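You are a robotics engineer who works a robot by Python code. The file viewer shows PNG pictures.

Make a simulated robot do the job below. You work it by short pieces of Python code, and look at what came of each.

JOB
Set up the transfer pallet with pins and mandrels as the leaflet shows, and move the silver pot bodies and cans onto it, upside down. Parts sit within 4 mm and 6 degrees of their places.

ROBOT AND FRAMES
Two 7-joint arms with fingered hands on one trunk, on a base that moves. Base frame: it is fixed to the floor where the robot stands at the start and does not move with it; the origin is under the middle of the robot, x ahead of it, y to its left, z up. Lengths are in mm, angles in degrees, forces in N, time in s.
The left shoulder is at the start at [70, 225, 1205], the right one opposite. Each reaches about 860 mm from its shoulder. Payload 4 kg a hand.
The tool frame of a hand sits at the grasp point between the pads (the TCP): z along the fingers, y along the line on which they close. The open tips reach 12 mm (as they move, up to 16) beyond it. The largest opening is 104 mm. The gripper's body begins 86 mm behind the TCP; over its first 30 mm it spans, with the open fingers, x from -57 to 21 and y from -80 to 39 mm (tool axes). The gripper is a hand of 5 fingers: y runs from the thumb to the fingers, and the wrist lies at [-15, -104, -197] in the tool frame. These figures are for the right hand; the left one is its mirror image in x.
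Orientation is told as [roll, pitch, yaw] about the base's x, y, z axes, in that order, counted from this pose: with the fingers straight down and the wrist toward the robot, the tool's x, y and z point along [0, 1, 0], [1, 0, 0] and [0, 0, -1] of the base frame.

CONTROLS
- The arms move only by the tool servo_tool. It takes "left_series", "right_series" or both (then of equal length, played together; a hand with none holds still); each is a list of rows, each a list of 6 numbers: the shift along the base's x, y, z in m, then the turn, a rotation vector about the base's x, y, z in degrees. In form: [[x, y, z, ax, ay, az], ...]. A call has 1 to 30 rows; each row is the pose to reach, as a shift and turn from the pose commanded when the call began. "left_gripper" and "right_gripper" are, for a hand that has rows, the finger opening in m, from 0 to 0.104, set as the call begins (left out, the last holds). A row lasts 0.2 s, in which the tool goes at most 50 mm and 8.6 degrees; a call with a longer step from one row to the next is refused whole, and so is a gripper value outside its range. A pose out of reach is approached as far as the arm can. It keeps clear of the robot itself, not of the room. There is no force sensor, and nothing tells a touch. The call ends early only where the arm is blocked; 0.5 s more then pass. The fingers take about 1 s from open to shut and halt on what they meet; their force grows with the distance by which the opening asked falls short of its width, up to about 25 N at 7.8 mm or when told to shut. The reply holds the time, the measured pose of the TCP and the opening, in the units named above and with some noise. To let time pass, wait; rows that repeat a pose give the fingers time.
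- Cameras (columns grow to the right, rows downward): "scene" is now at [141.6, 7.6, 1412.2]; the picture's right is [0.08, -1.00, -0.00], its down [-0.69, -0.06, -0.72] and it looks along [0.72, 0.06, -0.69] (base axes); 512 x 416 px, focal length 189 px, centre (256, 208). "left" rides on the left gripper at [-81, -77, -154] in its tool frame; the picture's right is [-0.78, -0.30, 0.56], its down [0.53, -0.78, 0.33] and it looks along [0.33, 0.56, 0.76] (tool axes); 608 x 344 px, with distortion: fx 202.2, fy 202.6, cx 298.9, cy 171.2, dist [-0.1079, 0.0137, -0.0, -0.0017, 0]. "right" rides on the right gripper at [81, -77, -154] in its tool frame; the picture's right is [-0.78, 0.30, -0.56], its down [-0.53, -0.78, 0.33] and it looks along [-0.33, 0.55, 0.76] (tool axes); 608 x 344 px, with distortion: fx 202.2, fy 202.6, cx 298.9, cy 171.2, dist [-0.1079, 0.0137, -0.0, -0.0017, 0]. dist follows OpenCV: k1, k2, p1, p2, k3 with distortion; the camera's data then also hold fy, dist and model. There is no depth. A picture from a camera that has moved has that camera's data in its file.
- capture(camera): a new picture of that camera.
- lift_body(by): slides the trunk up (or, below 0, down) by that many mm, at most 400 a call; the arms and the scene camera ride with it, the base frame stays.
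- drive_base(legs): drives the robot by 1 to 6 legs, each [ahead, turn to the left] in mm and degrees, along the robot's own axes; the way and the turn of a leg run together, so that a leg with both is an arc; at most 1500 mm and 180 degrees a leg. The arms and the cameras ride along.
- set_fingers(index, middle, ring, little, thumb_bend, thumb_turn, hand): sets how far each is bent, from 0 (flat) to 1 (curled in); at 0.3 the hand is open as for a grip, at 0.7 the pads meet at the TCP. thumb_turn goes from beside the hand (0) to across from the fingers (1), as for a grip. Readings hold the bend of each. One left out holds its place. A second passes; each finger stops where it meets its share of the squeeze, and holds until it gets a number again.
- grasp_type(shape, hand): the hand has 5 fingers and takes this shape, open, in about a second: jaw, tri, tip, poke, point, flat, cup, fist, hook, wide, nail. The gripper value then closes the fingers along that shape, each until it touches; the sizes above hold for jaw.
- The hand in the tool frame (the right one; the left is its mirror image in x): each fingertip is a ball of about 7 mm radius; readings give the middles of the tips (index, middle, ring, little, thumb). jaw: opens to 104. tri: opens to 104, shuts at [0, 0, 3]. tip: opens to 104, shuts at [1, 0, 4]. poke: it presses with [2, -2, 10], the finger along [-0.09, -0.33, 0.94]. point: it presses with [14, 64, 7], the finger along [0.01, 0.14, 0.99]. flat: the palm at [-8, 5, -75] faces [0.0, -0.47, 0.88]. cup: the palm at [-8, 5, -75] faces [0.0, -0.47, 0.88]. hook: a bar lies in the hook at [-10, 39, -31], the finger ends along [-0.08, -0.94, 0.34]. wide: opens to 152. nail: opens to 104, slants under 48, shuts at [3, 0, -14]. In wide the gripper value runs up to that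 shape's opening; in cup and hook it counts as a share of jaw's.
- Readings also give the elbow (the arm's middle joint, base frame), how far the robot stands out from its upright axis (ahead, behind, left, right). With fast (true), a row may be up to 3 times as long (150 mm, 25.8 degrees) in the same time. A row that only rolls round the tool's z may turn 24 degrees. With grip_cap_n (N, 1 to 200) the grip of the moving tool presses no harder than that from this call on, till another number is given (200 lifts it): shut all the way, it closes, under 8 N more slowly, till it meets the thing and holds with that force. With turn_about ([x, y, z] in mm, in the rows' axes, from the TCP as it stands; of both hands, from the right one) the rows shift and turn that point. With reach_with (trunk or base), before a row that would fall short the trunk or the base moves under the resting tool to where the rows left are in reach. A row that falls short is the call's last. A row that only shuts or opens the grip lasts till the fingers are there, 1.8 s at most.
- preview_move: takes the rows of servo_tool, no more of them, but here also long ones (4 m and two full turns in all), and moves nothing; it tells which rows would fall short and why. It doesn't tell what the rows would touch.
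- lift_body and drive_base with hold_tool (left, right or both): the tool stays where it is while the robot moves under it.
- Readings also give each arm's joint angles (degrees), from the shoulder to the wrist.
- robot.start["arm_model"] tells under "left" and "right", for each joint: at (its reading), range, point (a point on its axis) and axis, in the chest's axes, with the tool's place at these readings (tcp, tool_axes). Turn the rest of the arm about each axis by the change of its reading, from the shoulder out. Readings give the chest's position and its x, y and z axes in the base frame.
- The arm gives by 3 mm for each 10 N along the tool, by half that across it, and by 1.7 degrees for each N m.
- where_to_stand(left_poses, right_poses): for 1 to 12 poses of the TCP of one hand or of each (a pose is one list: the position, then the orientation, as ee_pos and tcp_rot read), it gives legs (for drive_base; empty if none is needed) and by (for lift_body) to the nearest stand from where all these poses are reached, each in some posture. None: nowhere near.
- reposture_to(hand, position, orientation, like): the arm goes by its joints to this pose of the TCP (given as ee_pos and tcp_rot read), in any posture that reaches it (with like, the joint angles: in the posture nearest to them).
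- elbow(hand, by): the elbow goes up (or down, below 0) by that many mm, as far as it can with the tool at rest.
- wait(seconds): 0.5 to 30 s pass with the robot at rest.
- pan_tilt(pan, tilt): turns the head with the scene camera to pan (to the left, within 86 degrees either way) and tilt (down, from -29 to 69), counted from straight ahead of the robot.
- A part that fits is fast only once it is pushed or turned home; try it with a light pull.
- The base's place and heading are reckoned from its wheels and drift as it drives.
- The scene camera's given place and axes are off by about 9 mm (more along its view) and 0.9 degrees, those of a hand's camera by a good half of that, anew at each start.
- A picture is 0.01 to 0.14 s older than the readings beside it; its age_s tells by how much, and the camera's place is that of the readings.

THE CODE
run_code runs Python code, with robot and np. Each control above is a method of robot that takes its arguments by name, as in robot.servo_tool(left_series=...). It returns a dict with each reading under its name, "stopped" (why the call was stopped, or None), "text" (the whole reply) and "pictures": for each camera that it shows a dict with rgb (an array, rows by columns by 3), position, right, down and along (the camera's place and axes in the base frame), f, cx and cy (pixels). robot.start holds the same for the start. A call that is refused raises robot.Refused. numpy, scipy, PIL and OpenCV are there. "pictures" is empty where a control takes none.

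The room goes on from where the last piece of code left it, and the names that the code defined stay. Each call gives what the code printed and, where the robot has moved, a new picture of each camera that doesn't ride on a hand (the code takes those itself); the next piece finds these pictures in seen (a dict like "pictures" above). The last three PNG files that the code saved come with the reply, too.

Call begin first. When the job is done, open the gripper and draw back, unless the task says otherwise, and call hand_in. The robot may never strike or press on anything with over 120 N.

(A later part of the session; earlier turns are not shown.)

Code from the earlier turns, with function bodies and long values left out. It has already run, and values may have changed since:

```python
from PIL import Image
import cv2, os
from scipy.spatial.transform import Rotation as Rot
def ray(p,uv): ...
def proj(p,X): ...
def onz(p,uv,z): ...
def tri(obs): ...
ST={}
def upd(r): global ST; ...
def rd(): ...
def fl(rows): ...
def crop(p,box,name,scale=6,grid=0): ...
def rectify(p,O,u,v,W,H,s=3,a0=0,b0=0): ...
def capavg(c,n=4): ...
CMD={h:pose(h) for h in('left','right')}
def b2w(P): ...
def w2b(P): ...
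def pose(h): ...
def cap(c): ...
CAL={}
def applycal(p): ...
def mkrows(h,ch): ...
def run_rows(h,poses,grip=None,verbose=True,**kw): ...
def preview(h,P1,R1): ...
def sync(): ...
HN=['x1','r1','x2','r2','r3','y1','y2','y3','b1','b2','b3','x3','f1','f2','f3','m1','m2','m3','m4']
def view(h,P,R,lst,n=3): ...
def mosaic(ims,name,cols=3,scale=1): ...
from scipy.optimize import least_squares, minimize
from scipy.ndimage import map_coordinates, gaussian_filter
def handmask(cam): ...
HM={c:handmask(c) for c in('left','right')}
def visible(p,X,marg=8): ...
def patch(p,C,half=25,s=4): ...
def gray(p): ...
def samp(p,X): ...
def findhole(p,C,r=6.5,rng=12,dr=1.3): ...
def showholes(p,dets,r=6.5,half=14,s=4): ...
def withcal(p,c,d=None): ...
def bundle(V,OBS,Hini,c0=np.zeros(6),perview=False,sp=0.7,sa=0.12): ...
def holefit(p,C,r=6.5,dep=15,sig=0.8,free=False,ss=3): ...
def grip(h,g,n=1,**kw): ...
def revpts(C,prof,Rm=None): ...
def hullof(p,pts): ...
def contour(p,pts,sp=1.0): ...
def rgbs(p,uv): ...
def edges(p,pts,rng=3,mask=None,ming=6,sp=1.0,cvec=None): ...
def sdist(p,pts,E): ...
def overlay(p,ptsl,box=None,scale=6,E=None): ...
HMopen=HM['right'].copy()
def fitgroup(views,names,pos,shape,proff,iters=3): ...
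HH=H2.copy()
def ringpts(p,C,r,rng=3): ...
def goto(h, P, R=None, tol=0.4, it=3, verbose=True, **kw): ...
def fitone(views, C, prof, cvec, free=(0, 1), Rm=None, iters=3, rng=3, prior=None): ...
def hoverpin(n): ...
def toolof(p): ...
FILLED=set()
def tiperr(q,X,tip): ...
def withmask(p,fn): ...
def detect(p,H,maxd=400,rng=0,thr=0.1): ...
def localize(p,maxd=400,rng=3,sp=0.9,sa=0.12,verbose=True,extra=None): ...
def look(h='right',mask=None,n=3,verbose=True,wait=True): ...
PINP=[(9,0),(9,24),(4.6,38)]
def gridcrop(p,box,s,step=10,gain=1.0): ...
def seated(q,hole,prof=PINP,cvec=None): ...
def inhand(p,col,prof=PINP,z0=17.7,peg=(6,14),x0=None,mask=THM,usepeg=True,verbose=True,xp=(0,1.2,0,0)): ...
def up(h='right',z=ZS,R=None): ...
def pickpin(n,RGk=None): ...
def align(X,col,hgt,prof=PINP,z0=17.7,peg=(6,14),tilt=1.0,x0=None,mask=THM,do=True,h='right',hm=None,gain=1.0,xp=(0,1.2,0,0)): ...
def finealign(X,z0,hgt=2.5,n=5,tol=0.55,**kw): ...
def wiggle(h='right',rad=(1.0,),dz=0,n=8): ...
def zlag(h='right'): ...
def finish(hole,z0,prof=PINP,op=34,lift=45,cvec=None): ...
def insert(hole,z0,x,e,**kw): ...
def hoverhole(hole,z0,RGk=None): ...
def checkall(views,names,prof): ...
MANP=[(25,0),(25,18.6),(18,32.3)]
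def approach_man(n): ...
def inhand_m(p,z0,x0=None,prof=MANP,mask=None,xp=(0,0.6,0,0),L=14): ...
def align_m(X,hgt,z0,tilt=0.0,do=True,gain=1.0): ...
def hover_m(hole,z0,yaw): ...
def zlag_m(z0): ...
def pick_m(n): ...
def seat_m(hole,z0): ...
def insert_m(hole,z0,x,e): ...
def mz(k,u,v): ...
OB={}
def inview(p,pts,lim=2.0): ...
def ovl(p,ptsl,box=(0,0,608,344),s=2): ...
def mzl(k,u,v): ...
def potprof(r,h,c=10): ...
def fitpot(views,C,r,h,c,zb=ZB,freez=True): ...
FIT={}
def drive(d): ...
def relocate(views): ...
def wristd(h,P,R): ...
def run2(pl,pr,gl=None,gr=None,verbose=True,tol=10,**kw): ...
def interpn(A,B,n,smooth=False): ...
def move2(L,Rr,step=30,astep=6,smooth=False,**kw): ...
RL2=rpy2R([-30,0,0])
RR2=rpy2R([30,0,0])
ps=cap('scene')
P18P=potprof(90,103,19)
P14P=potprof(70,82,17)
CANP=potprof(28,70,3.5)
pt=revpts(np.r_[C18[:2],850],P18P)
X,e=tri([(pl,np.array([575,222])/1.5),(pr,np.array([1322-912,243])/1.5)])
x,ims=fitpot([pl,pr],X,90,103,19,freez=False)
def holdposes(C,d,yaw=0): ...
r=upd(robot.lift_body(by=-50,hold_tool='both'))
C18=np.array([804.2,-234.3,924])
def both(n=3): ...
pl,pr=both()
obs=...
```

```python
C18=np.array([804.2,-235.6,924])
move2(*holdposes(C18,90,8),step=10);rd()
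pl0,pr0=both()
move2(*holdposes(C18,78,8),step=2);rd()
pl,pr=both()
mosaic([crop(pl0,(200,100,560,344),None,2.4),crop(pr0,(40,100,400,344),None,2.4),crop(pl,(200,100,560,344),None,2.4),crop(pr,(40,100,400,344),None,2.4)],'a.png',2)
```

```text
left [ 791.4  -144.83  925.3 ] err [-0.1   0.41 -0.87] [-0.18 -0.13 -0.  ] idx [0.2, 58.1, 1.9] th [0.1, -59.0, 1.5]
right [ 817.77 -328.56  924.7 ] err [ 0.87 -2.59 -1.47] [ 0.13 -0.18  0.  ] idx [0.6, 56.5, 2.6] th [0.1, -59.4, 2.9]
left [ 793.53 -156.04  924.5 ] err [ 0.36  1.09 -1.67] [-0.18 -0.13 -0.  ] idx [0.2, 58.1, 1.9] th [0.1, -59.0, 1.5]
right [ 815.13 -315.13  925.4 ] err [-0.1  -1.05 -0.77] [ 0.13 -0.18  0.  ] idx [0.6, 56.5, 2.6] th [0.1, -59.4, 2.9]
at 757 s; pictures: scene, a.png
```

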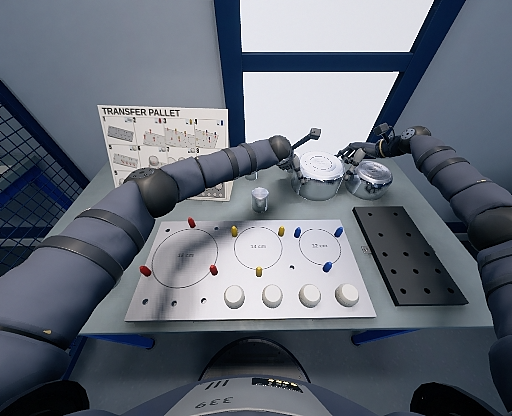

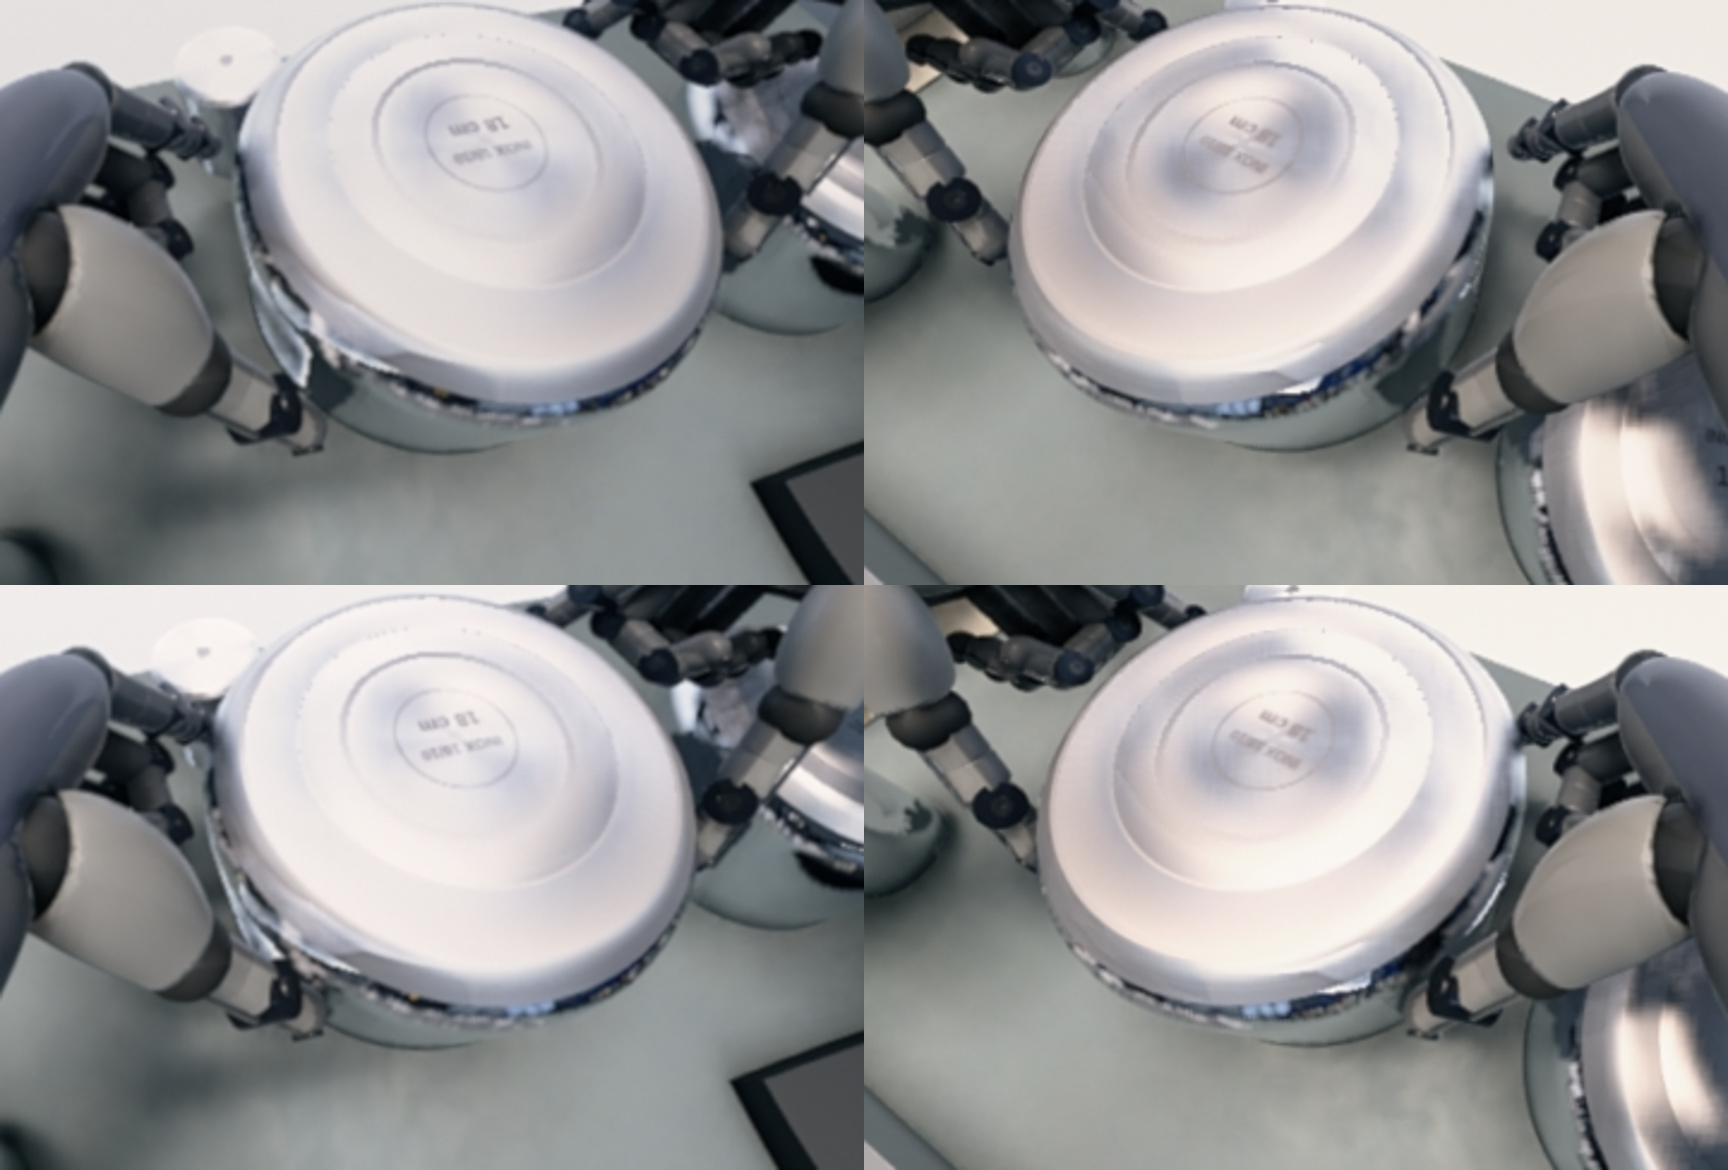

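```python
Z8=Rot.from_euler('z',8,degrees=True).as_matrix()
for d in(75,72,69):
    move2(*holdposes(C18,d,8),step=1.5,verbose=False,gl=104,gr=104,grip_cap_n=200,tol=14);rd()
    print(d,'lag',(Z8.T@(pose('left')[0]-CMD['left'][0])),(Z8.T@(pose('right')[0]-CMD['right'][0])))
    for h in CMD:print('   ',ST[h+'_fingertips'][0],ST[h+'_fingertips'][4],ST[h+'_finger_gap'],Rot.from_matrix(pose(h)[1]@CMD[h][1].T).as_rotvec(degrees=True))
pl,pr=both()
mosaic([crop(pl,(200,100,560,344),None,2.4),crop(pr,(40,100,400,344),None,2.4)],'a.png',2)
```

```text
75 lag [ 0.77  0.41 -0.47] [ 0.91 -0.16 -0.07]
    [0.2, 57.0, 3.0] [0.1, -59.0, 1.5] 97.2 [-0.18 -0.13  0.1 ]
    [-0.4, 59.5, 1.6] [0.1, -59.4, 2.9] 97.4 [ 0.13 -0.18  0.  ]
72 lag [ 0.12  1.19 -0.47] [ 0.03 -1.68  0.43]
    [-0.2, 59.3, 1.9] [-0.6, -60.4, 1.6] 104.4 [-0.18 -0.13  0.1 ]
    [-0.4, 59.5, 1.6] [0.0, -60.2, 0.8] 96.1 [ 0.14 -0.28  0.  ]
69 lag [ 1.37  3.31 -0.37] [-0.12 -4.29  0.23]
    [0.1, 59.3, 1.7] [0.8, -61.3, 1.0] 92.1 [ 0.01 -0.1   0.3 ]
    [0.4, 58.6, 2.3] [0.5, -57.7, 1.6] 87.1 [-0.09 -0.11 -0.3 ]
at 763 s; pictures: scene, a.png
```

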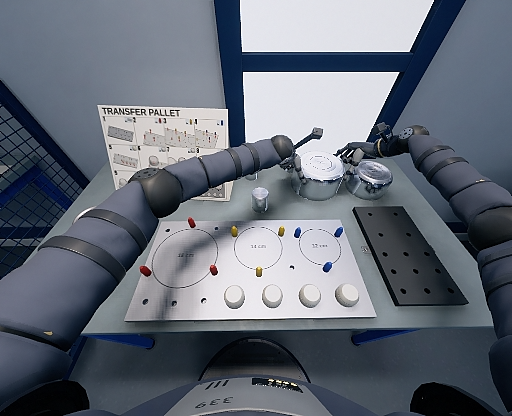

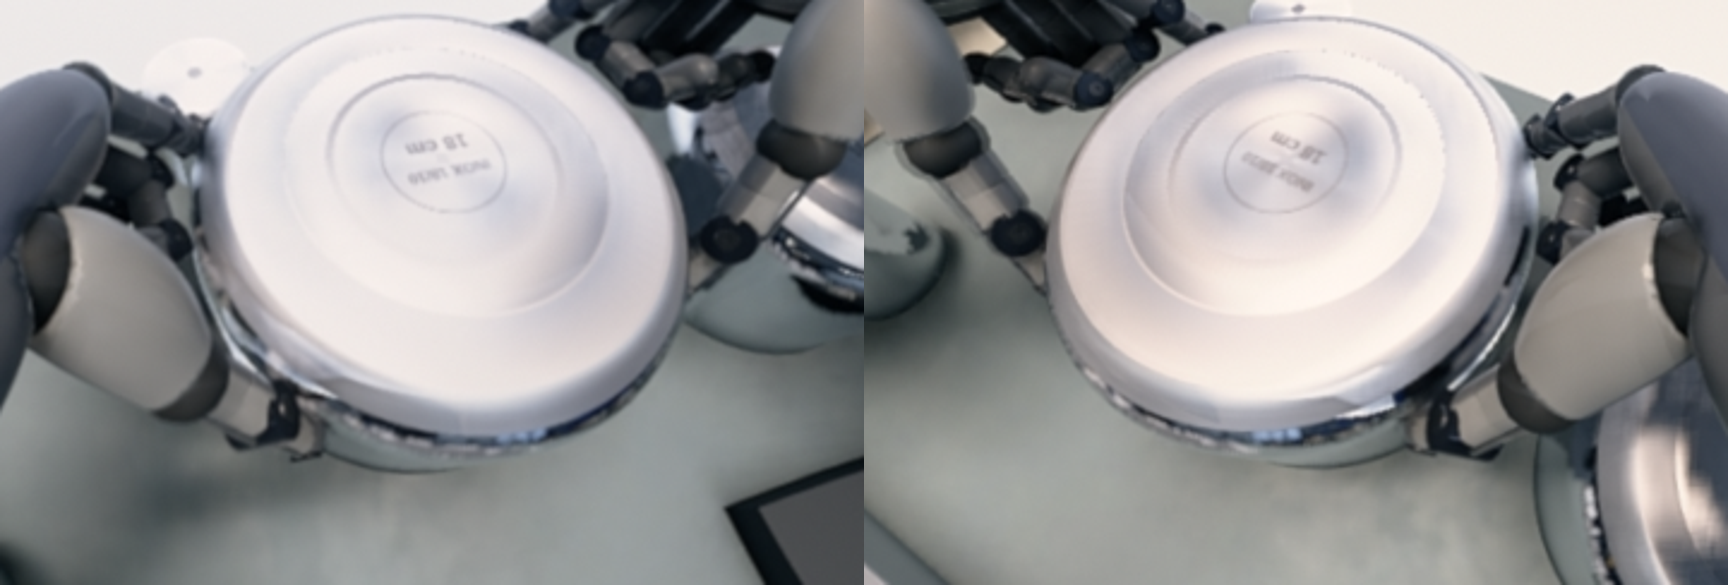

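```python
def potpose(views,C,prof,free=(0,1,2,3,4),rng=3):
    x,ne,res,ims=fitone(views,np.array(C,float),prof,None,free=free,rng=rng,iters=4);print('pot',np.array(C)+x[:3],'tilt',x[3:],ne,round(res,2));return np.array(C)+x[:3],x[3:],ims
def status2():
    Z=np.eye(3)
    print('lag',pose('left')[0]-CMD['left'][0],pose('right')[0]-CMD['right'][0],[ST[h+'_fingertips'][k] for h in CMD for k in(0,4)])
robot.wait(seconds=1);rd();status2()
pl,pr=both();Cp,tl,_=potpose([pl,pr],np.r_[C18[:2],850],P18P)
move2(*holdposes(C18+[0,0,12],69,8),step=2,verbose=False,tol=14);robot.wait(seconds=1);rd();status2()
pl,pr=both();Cp2,tl2,ims=potpose([pl,pr],Cp+[0,0,11],P18P)
ps=cap('scene')
mosaic([crop(pl,(200,100,560,344),None,2.4),crop(pr,(40,100,400,344),None,2.4),crop(ps,(260,110,404,208),None,6)],'a.png',2)
```

```text
lag [2.25 4.95 0.03] [ 0.4  -5.28  0.43] [[0.6, 55.6, 2.4], [3.1, -61.2, -0.6], [0.0, 54.6, 5.0], [0.4, -59.2, 0.9]]
pot [ 802.64 -234.45  849.03] tilt [0.6  1.97] [403, 384] 0.42
lag [ 1.23  5.03 -4.07] [ 0.27 -6.08 -4.37] [[0.5, 53.3, 3.7], [3.1, -61.2, -0.6], [0.5, 53.1, 4.1], [-2.1, -58.6, 1.5]]
pot [ 803.08 -236.99  859.61] tilt [-1.23  0.01] [183, 256] 0.3
at 774 s; pictures: scene, a.png
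```

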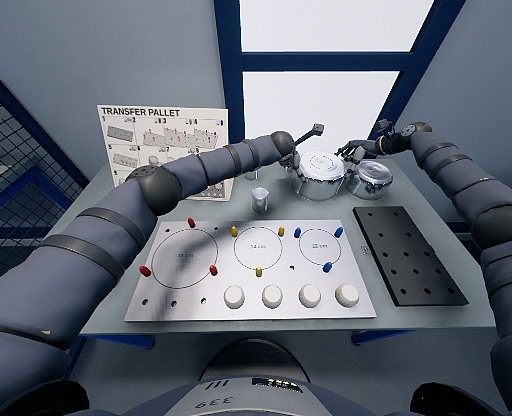

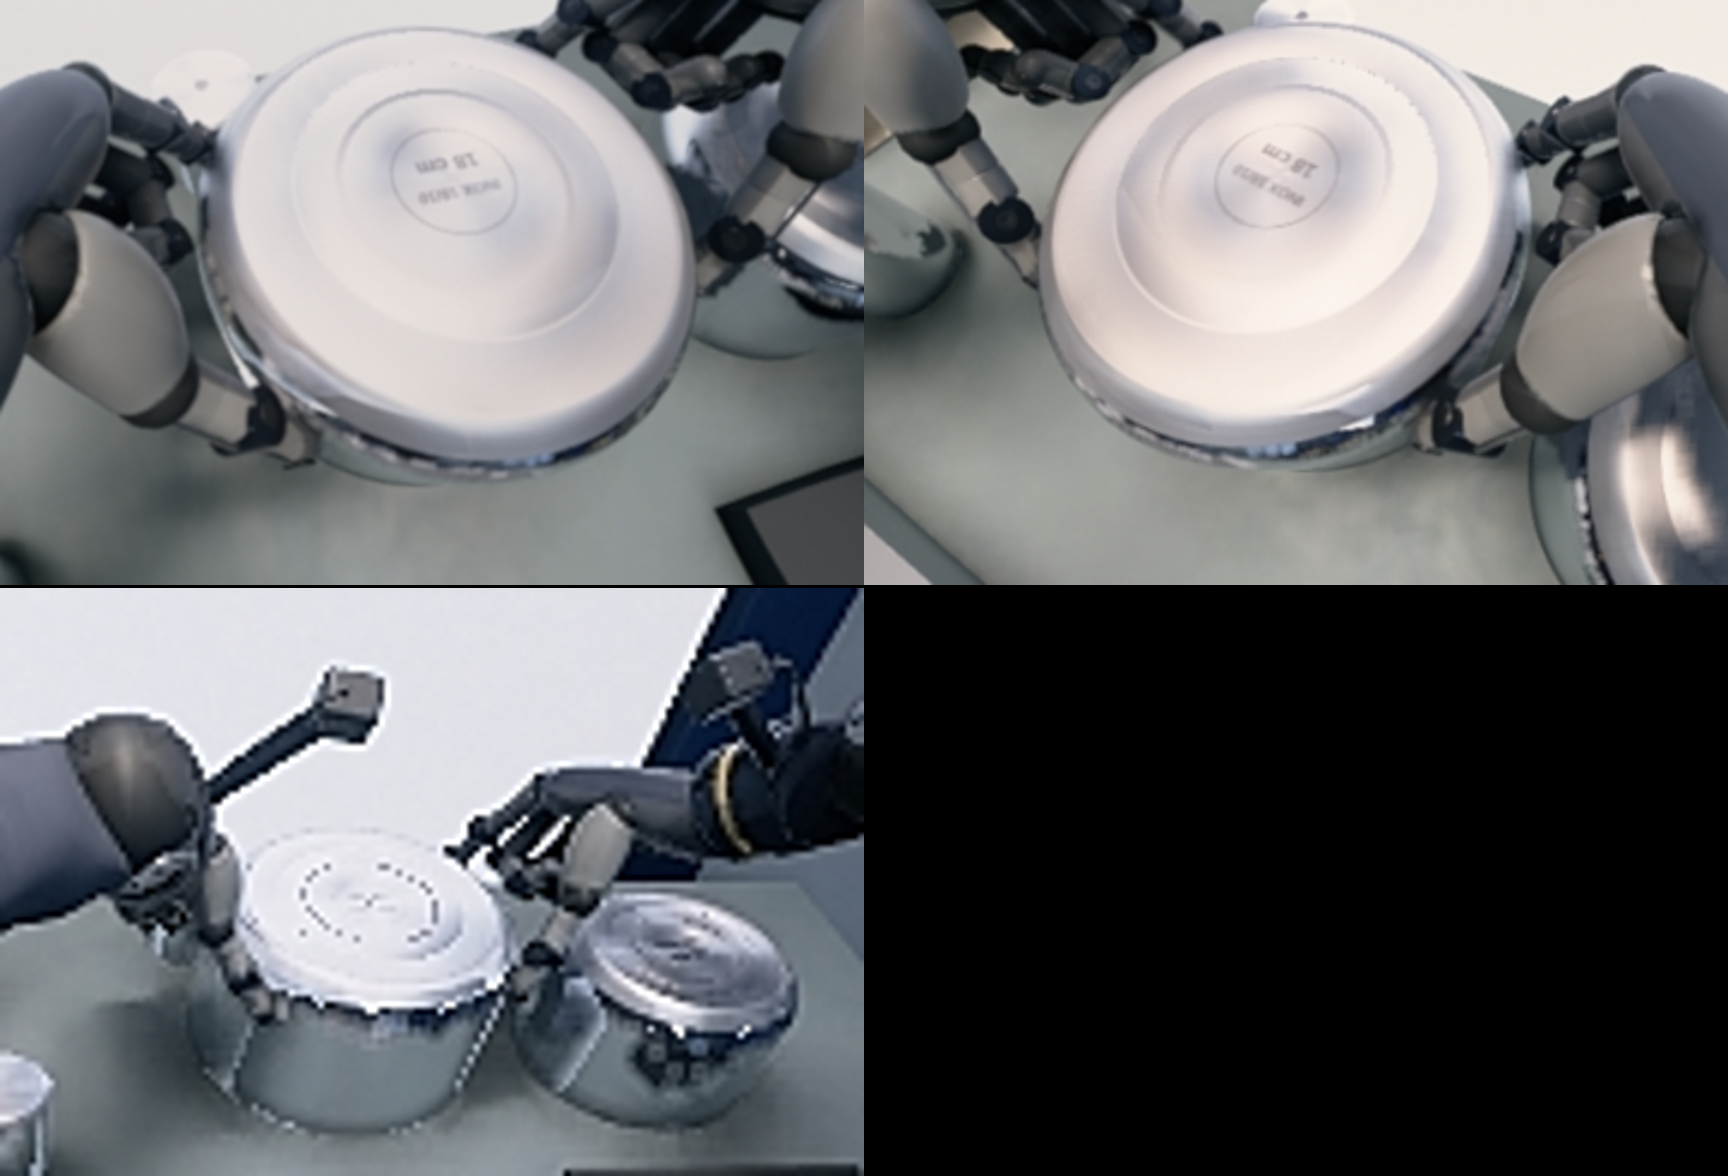

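```python
def ridge(p,C,r,M=np.eye(3),rng=3,mincon=4):
    th=np.linspace(0,2*np.pi,60,endpoint=False);u=np.c_[np.cos(th),np.sin(th),0*th]@M.T;t=np.arange(-rng,rng+.01,.1);out=[]
    for d in u:
        if not withmask(p,lambda:visible(p,C+d*r)):continue
        I=gaussian_filter(samp(p,C+d*(r+t[:,None])),4);I=I-np.linspace(I[0],I[-1],len(t));k=np.argmin(I)
        if 3<k<len(t)-4 and -I[k]>mincon: out.append(proj(p,C+d*(r+t[k])))
    return np.array(out).reshape(-1,2)
def fitcirc(views,C,r,freer=False,freez=True):
    x=np.r_[C,r].astype(float);x0=x.copy()
    for it in range(3):
        U=[ridge(p,x[:3],x[3],rng=4 if it==0 else 2.5) for p in views]
        f=lambda x:np.concatenate([(np.linalg.norm(onz(p,u,x[2]).reshape(-1,3)-x[:3],axis=1)-x[3])/.25 for p,u in zip(views,U) if len(u)]+[[(x[3]-x0[3])*(0.1 if freer else 100),(x[2]-x0[2])*(0.05 if freez else 100)]])
        s=least_squares(f,x,loss='soft_l1');x=s.x
    return x,[len(u) for u in U],round(np.median(np.abs(s.fun))*.25,2)
X0,e=tri([(pl0,(402.9,159.6)),(pr0,(198.3,160.8))]);print(X0,e,fitcirc([pl0,pr0],X0,21,True))
X1,e=tri([(pl,(389.6,175.4)),(pr,(212.1,173.3))]);print(X1,e,fitcirc([pl,pr],X1,21,True))
rd();status2()
```

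```text
[ 804.26 -236.11  951.77] [0.1, 0.2] (array([ 805.01, -235.13,  953.31,   20.65]), [59, 55], np.float64(0.09))
[ 798.75 -234.98  958.47] [0.4, 0.4] (array([ 799.8 , -234.23,  959.39,   20.73]), [56, 58], np.float64(0.3))
lag [ 1.06  4.77 -4.07] [ 0.14 -5.83 -4.37] [[-0.4, 51.8, 3.7], [3.1, -61.2, -0.6], [0.1, 51.7, 3.6], [-2.1, -58.6, 1.5]]
at 777 s; pictures: scene
```

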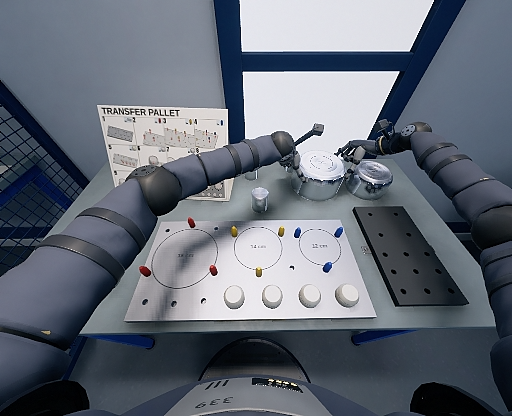

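```python
def scenelook(n=4,verbose=True):
    p=capavg('scene',n);return p
ps=scenelook()
# calibrate the scene camera on holes, rings and pins
def scene_cal(ps,c0):
    c=c0.copy()
    for it in range(3):
        q=withcal(ps,c);rng=8 if it==0 and not c0.any() else 3
        o=[]
        for j,X in enumerate(HH):
            if HN[j] in FILLED or not visible(q,X):continue
            C,s=findhole(q,X,rng=rng+2)
            if s>0.2:o.append((X,proj(q,C)))
        Es=[]
        if it>0:
            for n in FILLED:
                pts=revpts(HH[HN.index(n)],MANP if n[0]=='m' else PINP)
                E=edges(q,pts,1.5,None,ming=8)
                if len(E)>10:Es.append((pts,E))
        f=lambda c:np.concatenate([((proj(withcal(ps,c),np.array([a for a,b in o]))-np.array([b for a,b in o]))/0.2).ravel()]+[sdist(withcal(ps,c),pts,E)/0.6 for pts,E in Es]+[c[:3]/8,c[3:]/1])
        s=least_squares(f,c,loss='soft_l1');c=s.x;print(c,len(o),len(Es),np.median(np.abs(s.fun)))
    return c
Image.fromarray(ovl(ps,[revpts(HH[HN.index(n)],MANP if n[0]=='m' else PINP) for n in FILLED],(110,140,400,330),4)).save('b.png')
```

```text
at 779 s; pictures: b.png
```

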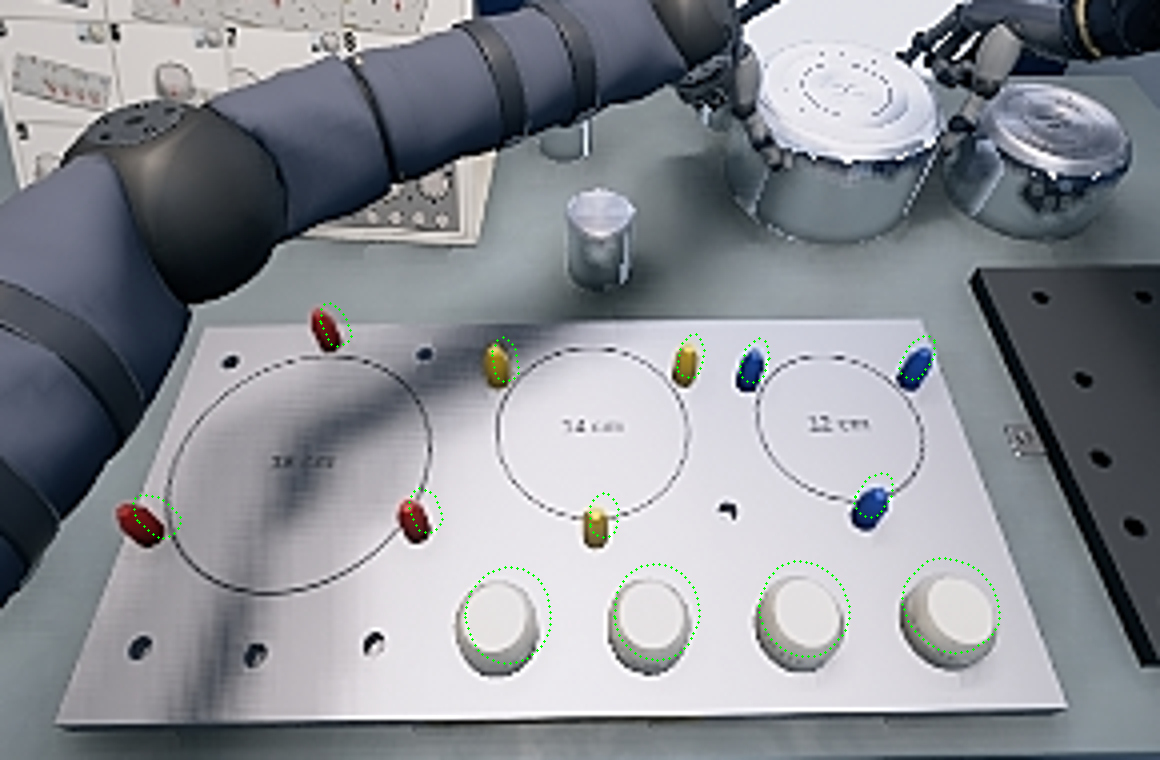

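```python
man={'x1':(231,361),'x2':(425,354),'x3':(728,511),'f1':(140,648),'f2':(256,655),'f3':(374,643)}
tp={'r1':(319,313),'r2':(125,514),'b2':(926,352),'y3':(595,516),'m1':(496,616),'m4':(956,610)}
X=np.array([HH[HN.index(n)] for n in man]+[HH[HN.index(n)]+[0,0,33 if n[0]=='m' else 38] for n in tp]);U=(np.array(list(man.values())+list(tp.values()))+.5)/4-.5+[110,140]
s=least_squares(lambda c:np.r_[(proj(withcal(ps,c),X)-U).ravel()/.4,c[:3]/8,c[3:]],np.zeros(6));print(s.x,np.abs(s.fun).max())
CAL['scene']=scene_cal(ps,s.x);applycal(ps)
pl,pr=both()
def fitpotpose(views,top,tilt,prof,rc,tops=None,verbose=True):
    h=prof[-1][1];x=np.r_[top,tilt].astype(float);x0=x.copy()
    Mof=lambda x:Rot.from_rotvec([x[3],x[4],0],degrees=True).as_matrix()
    pts=lambda x:revpts(x[:3]-Mof(x)[:,2]*h,prof,Mof(x))
    tops=[p for p in views if p['cam']!='scene'] if tops is None else tops
    def pl_(p,u,x):
        d=ray(p,u).reshape(-1,3);n=Mof(x)[:,2];return p['position']+d*(((x[:3]-p['position'])@n)/(d@n))[:,None]
    for it in range(4):
        U=[ridge(p,x[:3],rc,Mof(x),rng=4 if it==0 else 2.5) for p in tops]
        Es=[edges(p,pts(x),3 if it<2 else 1.5,p.get('mask'),ming=5,sp=1.5) for p in views]
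        f=lambda x:np.concatenate([(np.linalg.norm(pl_(p,u,x)-x[:3],axis=1)-rc)/.3 for p,u in zip(tops,U) if len(u)]+[sdist(p,pts(x),E)/0.5 for p,E in zip(views,Es) if len(E)]+[(x-x0)/10])
        s=least_squares(f,x,loss='cauchy');x=s.x
    base=x[:3]-Mof(x)[:,2]*h
    if verbose:print('top',x[:3],'tilt',x[3:],'base',base,[len(u) for u in U],[len(E) for E in Es],round(np.median(np.abs(s.fun)),2))
    return x,base,[cv2.resize(overlay(p,[pts(x)],E=E,scale=4 if p['cam']!='scene' else 8),(620,620)) for p,E in zip(views,Es)]
x,b,ims=fitpotpose([pl0,pr0],[805,-235,953.3],[0,0],P18P,20.7)
x,b,ims=fitpotpose([pl,pr,ps],[799.8,-234.2,959.4],[0,-2],P18P,20.7)
mosaic(ims,'a.png',3);rd();status2()
```

```text
[ 2.34 -7.9   6.02 -0.14  0.21 -0.46] 1.6032573256525495
[ 4.71 -5.29  7.16  0.11 -0.03 -0.43] 6 0 0.3279425252725332
[ 3.11 -2.7   6.56  0.32  0.13 -0.43] 6 13 0.3415052282979462
[ 2.88 -2.05  6.42  0.39  0.16 -0.43] 6 13 0.3360525971197603
top [ 805.7  -235.48  952.23] tilt [0.14 0.36] base [ 805.05 -235.23  849.23] [57, 47] [290, 285] 0.89
top [ 800.7  -234.94  957.51] tilt [ 0.76 -0.1 ] base [ 800.88 -233.56  854.52] [56, 48] [250, 275, 97] 0.83
lag [ 1.23  5.03 -4.17] [ 0.21 -5.95 -4.37] [[-0.5, 53.7, 4.1], [3.1, -61.2, -0.6], [0.1, 51.7, 3.6], [-2.1, -58.6, 1.5]]
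at 784 s; pictures: scene, a.png
```

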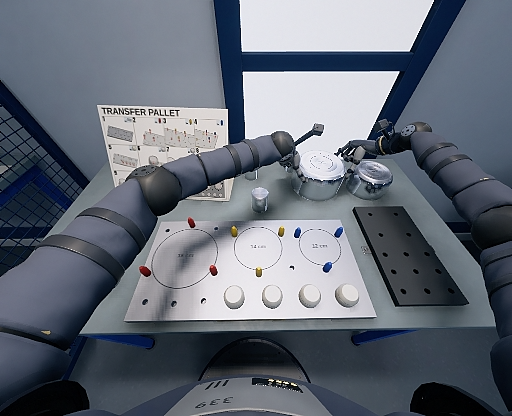

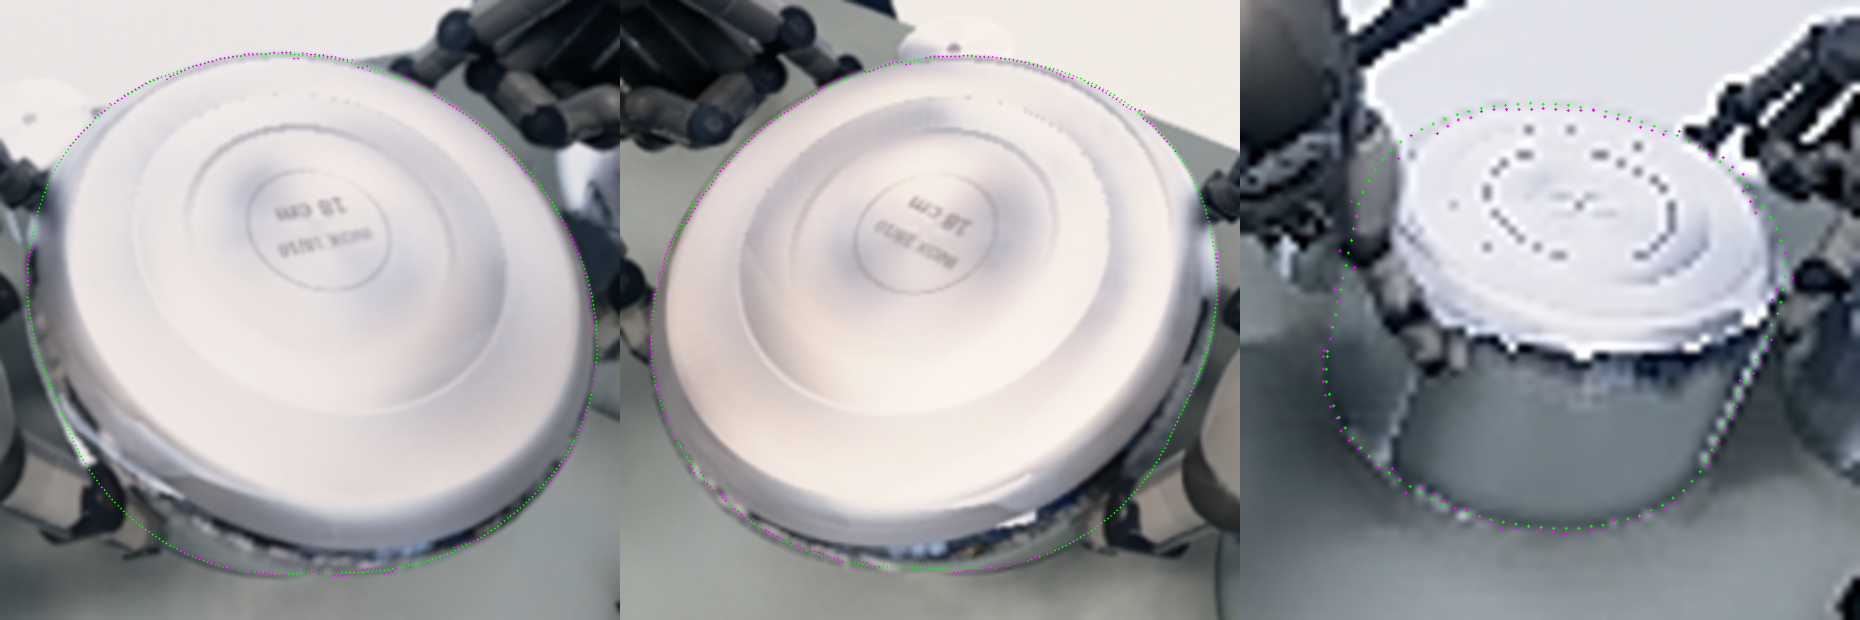

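```python
PX=x.copy();HC=C18+[0,0,12];HY=8;HD=69
def carry(C,yaw=None,step=12,smooth=True):
    global HC,HY,PX
    yaw=HY if yaw is None else yaw;C=np.array(C,float)
    n=int(max(1,np.ceil(np.linalg.norm(C-HC)/step*(1.6 if smooth else 1)),np.ceil(abs(yaw-HY)/2)))
    ss=[(1-np.cos(np.pi*i/n))/2 if smooth else i/n for i in range(1,n+1)]
    ps_=[holdposes(HC+(C-HC)*s,HD,HY+(yaw-HY)*s) for s in ss]
    run2([a for a,b in ps_],[b for a,b in ps_],verbose=False,tol=14)
    PX[:3]+=C-HC;HC=C;HY=yaw
def measure(scene=True):
    global PX
    rd();status2();pl,pr=both();vs=[pl,pr]+([scenelook(3)] if scene else [])
    PX,b,ims=fitpotpose(vs,PX[:3],PX[3:],P18P,20.7);print('  top-hold',PX[:3]-HC);return b,ims,vs
carry(HC+[0,0,20],step=5);b,ims,vs=measure()
if abs(PX[2]-HC[2]-21.5)<3:
    carry(HC+[-15,0,68],step=10);b,ims,vs=measure()
mosaic(ims,'a.png',3)
```

```text
lag [ 1.19  5.25 -3.77] [ 0.26 -5.03 -3.67] [[-0.5, 53.7, 4.1], [3.1, -61.2, -0.6], [-0.6, 52.4, 4.4], [-2.3, -58.1, 1.2]]
top [ 800.72 -236.98  976.5 ] tilt [ 0.91 -0.55] base [ 801.71 -235.34  873.51] [56, 39] [255, 224, 102] 0.9
  top-hold [-3.48 -1.38 20.5 ]
lag [ 2.79  4.89 -4.87] [-0.   -4.98 -4.27] [[0.4, 51.6, 4.0], [3.1, -61.2, -0.6], [0.0, 51.7, 3.6], [-2.3, -58.1, 1.2]]
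top [ 785.73 -235.79 1042.62] tilt [ 0.48 -0.58] base [ 786.77 -234.92  939.63] [52, 55] [240, 254, 105] 0.85
  top-hold [-3.47 -0.19 18.62]
at 796 s; pictures: scene, a.png
```

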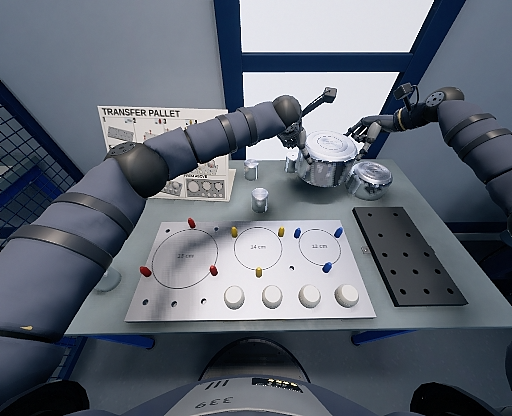

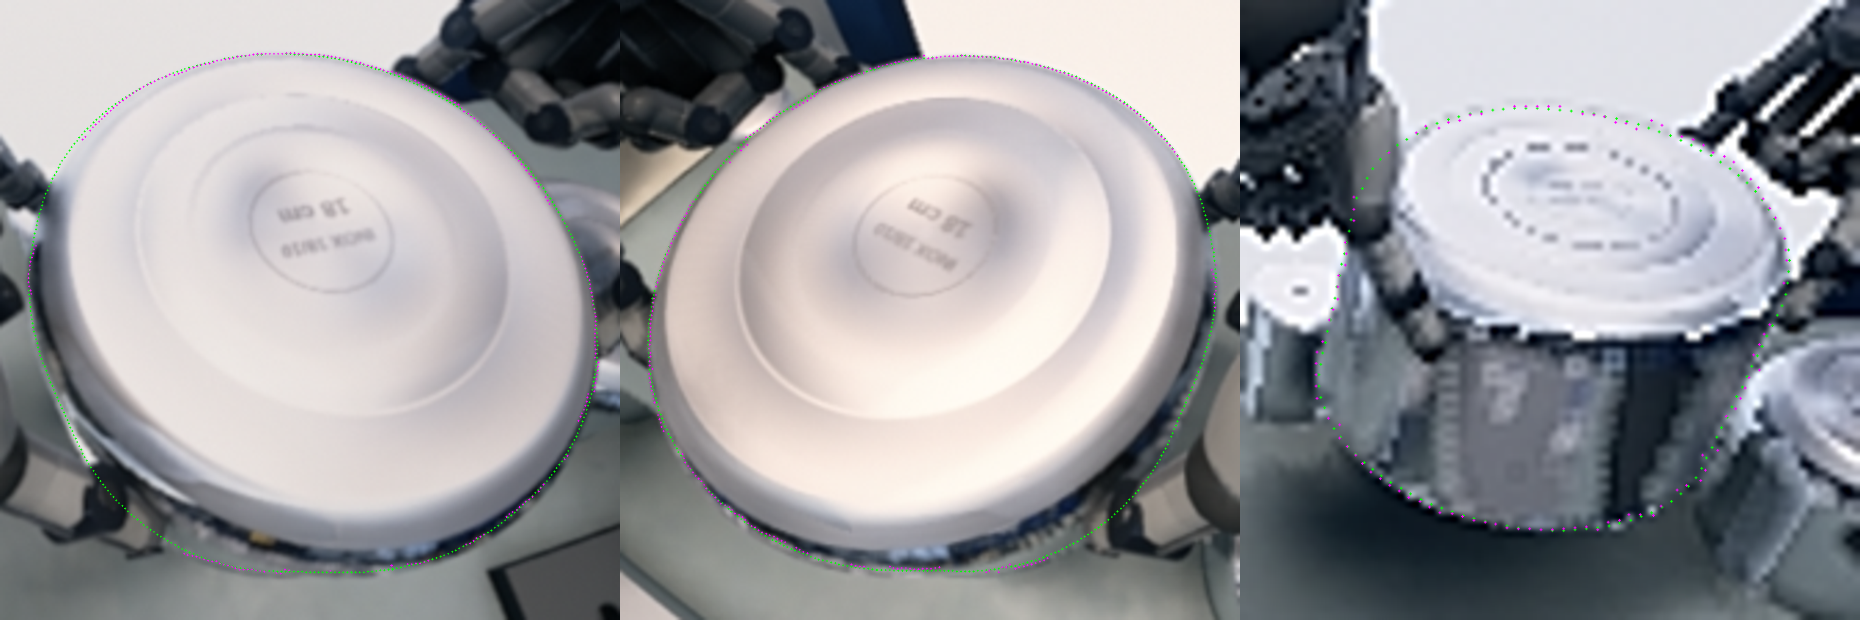

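```python
way=[([640,-150,1024],4),([570,20,1024],0),([489.5,192.5,1018],0),([489.5,192.5,950],0)]
A,B=CMD['left'],CMD['right'];l_=[];r_=[]
for C,y in way:
    L,Rr=holdposes(C,HD,y);print(wristd('left',*L),wristd('right',*Rr));l_+=interpn(A,L,6);r_+=interpn(B,Rr,6);A,B=L,Rr
t=robot.preview_move(left_series=mkrows('left',l_),right_series=mkrows('right',r_))['text'];print(t[:300])
if 'every row' in t:
    carry(*way[0],step=14);b,ims,vs=measure()
    assert b[2]>930
    carry(*way[1],step=14);b,ims,vs=measure()
    assert b[2]>928
    carry(*way[2],step=14);b,ims,vs=measure()
    mosaic([vs[0],vs[1]],'a.png',2,1.5);mosaic(ims,'b.png',3)
```

```text
404 393
294 300
260 318
265 322
every row is in reach
left fingertips at the last pose, as now bent (base frame): [[575.0, 254.0, 948.0], [513.0, 271.0, 988.0], [504.0, 287.0, 986.0], [500.0, 300.0, 986.0], [464.0, 228.0, 951.0]]
right fingertips at the last pose, as now bent (base frame): [[615.0, 122.0, 948.0], [569.0, 74.0, 987
lag [ 0.71  4.47 -3.77] [ 2.31 -5.34 -2.07] [[-1.2, 53.2, 3.4], [2.2, -60.4, -0.7], [0.0, 51.7, 3.6], [-2.9, -58.0, 0.8]]
top [ 636.32 -149.91 1044.31] tilt [ 0.35 -1.12] base [ 638.34 -149.28  941.33] [52, 52] [221, 231, 138] 0.69
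  top-hold [-3.68  0.09 20.31]
lag [ 0.49  4.52 -3.67] [ 0.62 -5.09 -2.37] [[-1.7, 53.1, 2.6], [2.2, -60.4, -0.7], [0.0, 52.5, 4.4], [-2.9, -58.0, 0.8]]
top [ 564.37   19.94 1043.54] tilt [ 2.01 -0.87] base [565.94  23.55 940.61] [52, 24] [285, 260, 141] 0.82
  top-hold [-5.63 -0.06 19.54]
lag [ 1.11  5.52 -2.57] [ 2.47 -3.81 -1.97] [[-1.0, 53.2, 4.3], [2.2, -60.4, -0.7], [0.8, 51.8, 4.5], [-2.9, -58.0, 0.8]]
top [ 483.25  193.74 1037.01] tilt [ 0.58 -1.04] base [485.12 194.78 934.03] [49, 51] [262, 270, 153] 0.87
  top-hold [-6.25  1.24 19.01]
at 820 s; pictures: scene, a.png, b.png
```

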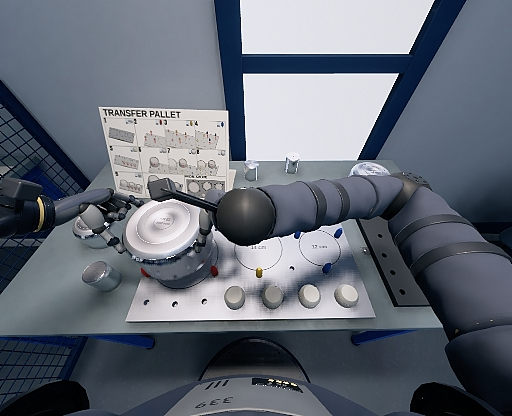

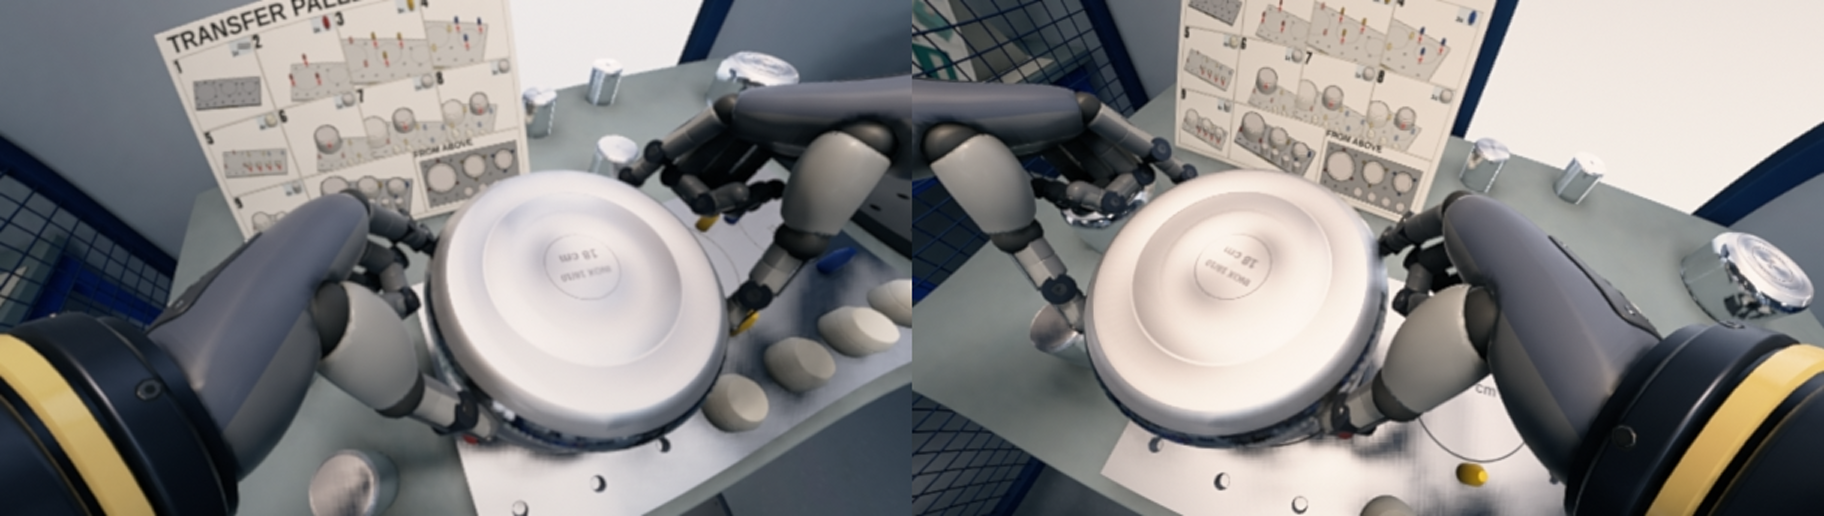

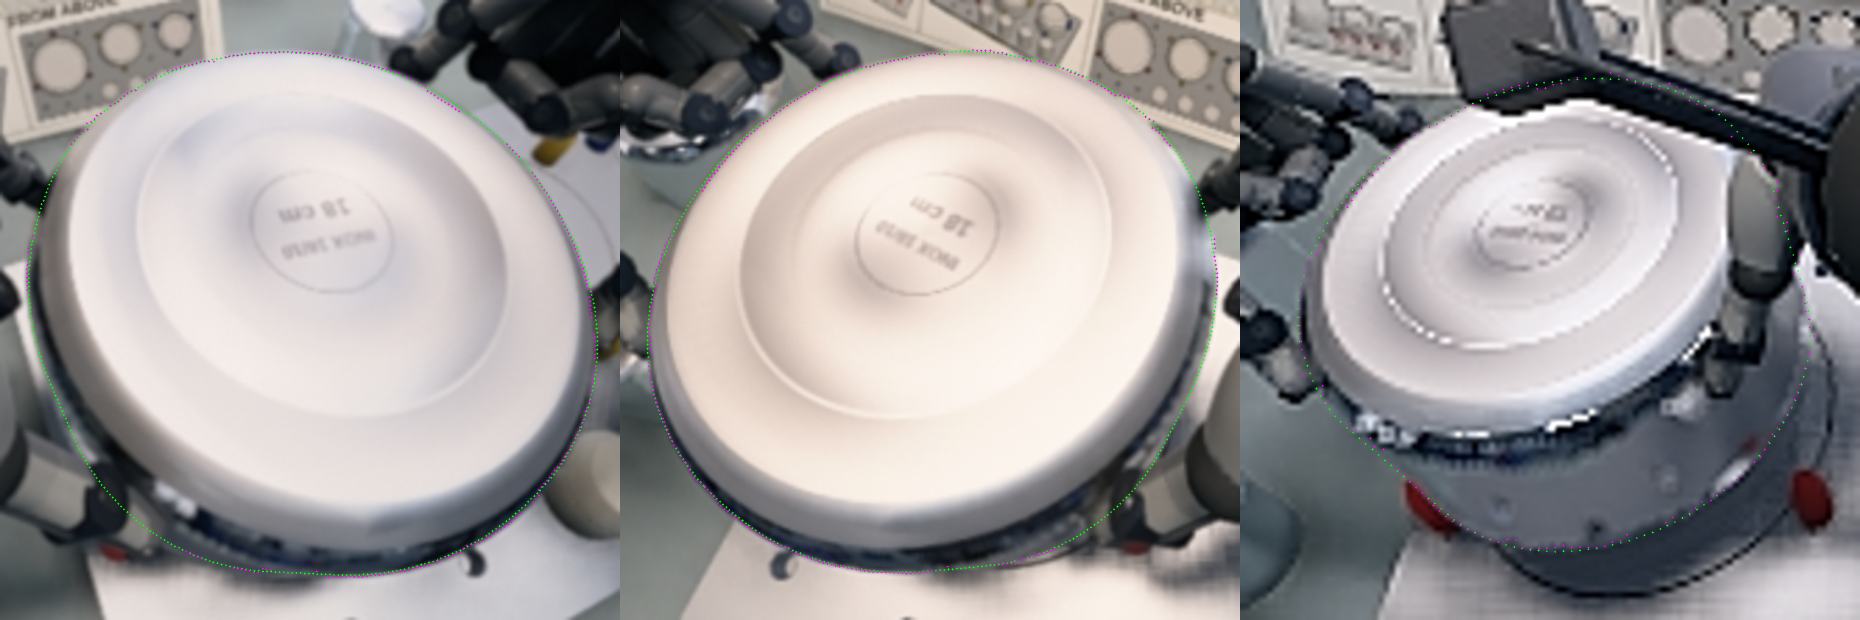

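```python
def potmask(p,pts):
    m=p['mask'].copy();v,eq=hullof(p,pts);cv2.fillPoly(m,[v.round().astype(np.int32)],1);return cv2.dilate(m,np.ones((5,5),np.uint8))
def measure(scene=True):
    global PX
    rd();status2();vs=[]
    for p in both():
        m=p['mask'];p['mask']=potmask(p,revpts(PX[:3]-[0,0,103],P18P));q,d=localize(p,sp=1.2,sa=0.15);q['mask']=m;vs.append(q)
    if scene:vs.append(scenelook(3))
    PX,b,ims=fitpotpose(vs,PX[:3],PX[3:],P18P,20.7);print('  top-hold',PX[:3]-HC,' base err',b-T18,' top err',PX[:2]-T18[:2]);return b,ims,vs
T18=np.array([486.0,192.4,870.1]);RINGOFF={'18','14','12'}
carry(HC+[1.5,-1.8,-20],step=6);b,ims,vs=measure()
mid=(b*2+PX[:3])/3
carry(HC+np.r_[(T18-mid)[:2],-1],step=3);b,ims,vs=measure()
mosaic(ims,'b.png',3)
```

```text
lag [ 0.58  5.59 -1.97] [ 0.58 -3.77 -2.27] [[0.5, 51.5, 4.7], [3.3, -61.5, -1.3], [0.0, 51.7, 4.1], [-2.9, -58.0, 0.8]]
loc ['f2', 'f3'] [] [-0.07 -1.1  -1.2  -0.03 -0.01 -0.13] res 0.8 0.45
loc ['f1', 'f2'] [] [ 1.41 -0.86 -1.46 -0.13 -0.11 -0.  ] res 0.2 0.46
top [ 485.76  190.75 1017.26] tilt [ 2.07 -0.28] base [486.26 194.47 914.33] [49, 25] [275, 250, 145] 0.73
  top-hold [-5.24  0.05 19.26]  base err [ 0.26  2.07 44.23]  top err [-0.24 -1.65]
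lag [ 1.31  4.27 -0.57] [ 1.41 -3.98 -2.37] [[0.5, 51.5, 4.7], [3.3, -61.5, -1.3], [0.0, 51.7, 4.1], [-2.9, -58.0, 0.8]]
loc ['f2', 'f3'] [] [ 0.63 -0.73 -0.33 -0.02 -0.05  0.05] res 0.2 0.23
loc ['f1', 'f2'] [] [ 0.57  1.19 -1.03  0.02 -0.06 -0.02] res 0.4 0.37
top [ 485.78  190.14 1016.01] tilt [ 1.86 -0.64] base [486.92 193.49 913.07] [51, 36] [279, 265, 138] 0.65
  top-hold [-5.13  0.27 19.01]  base err [ 0.92  1.09 42.97]  top err [-0.22 -2.26]
at 830 s; pictures: scene, b.png
```

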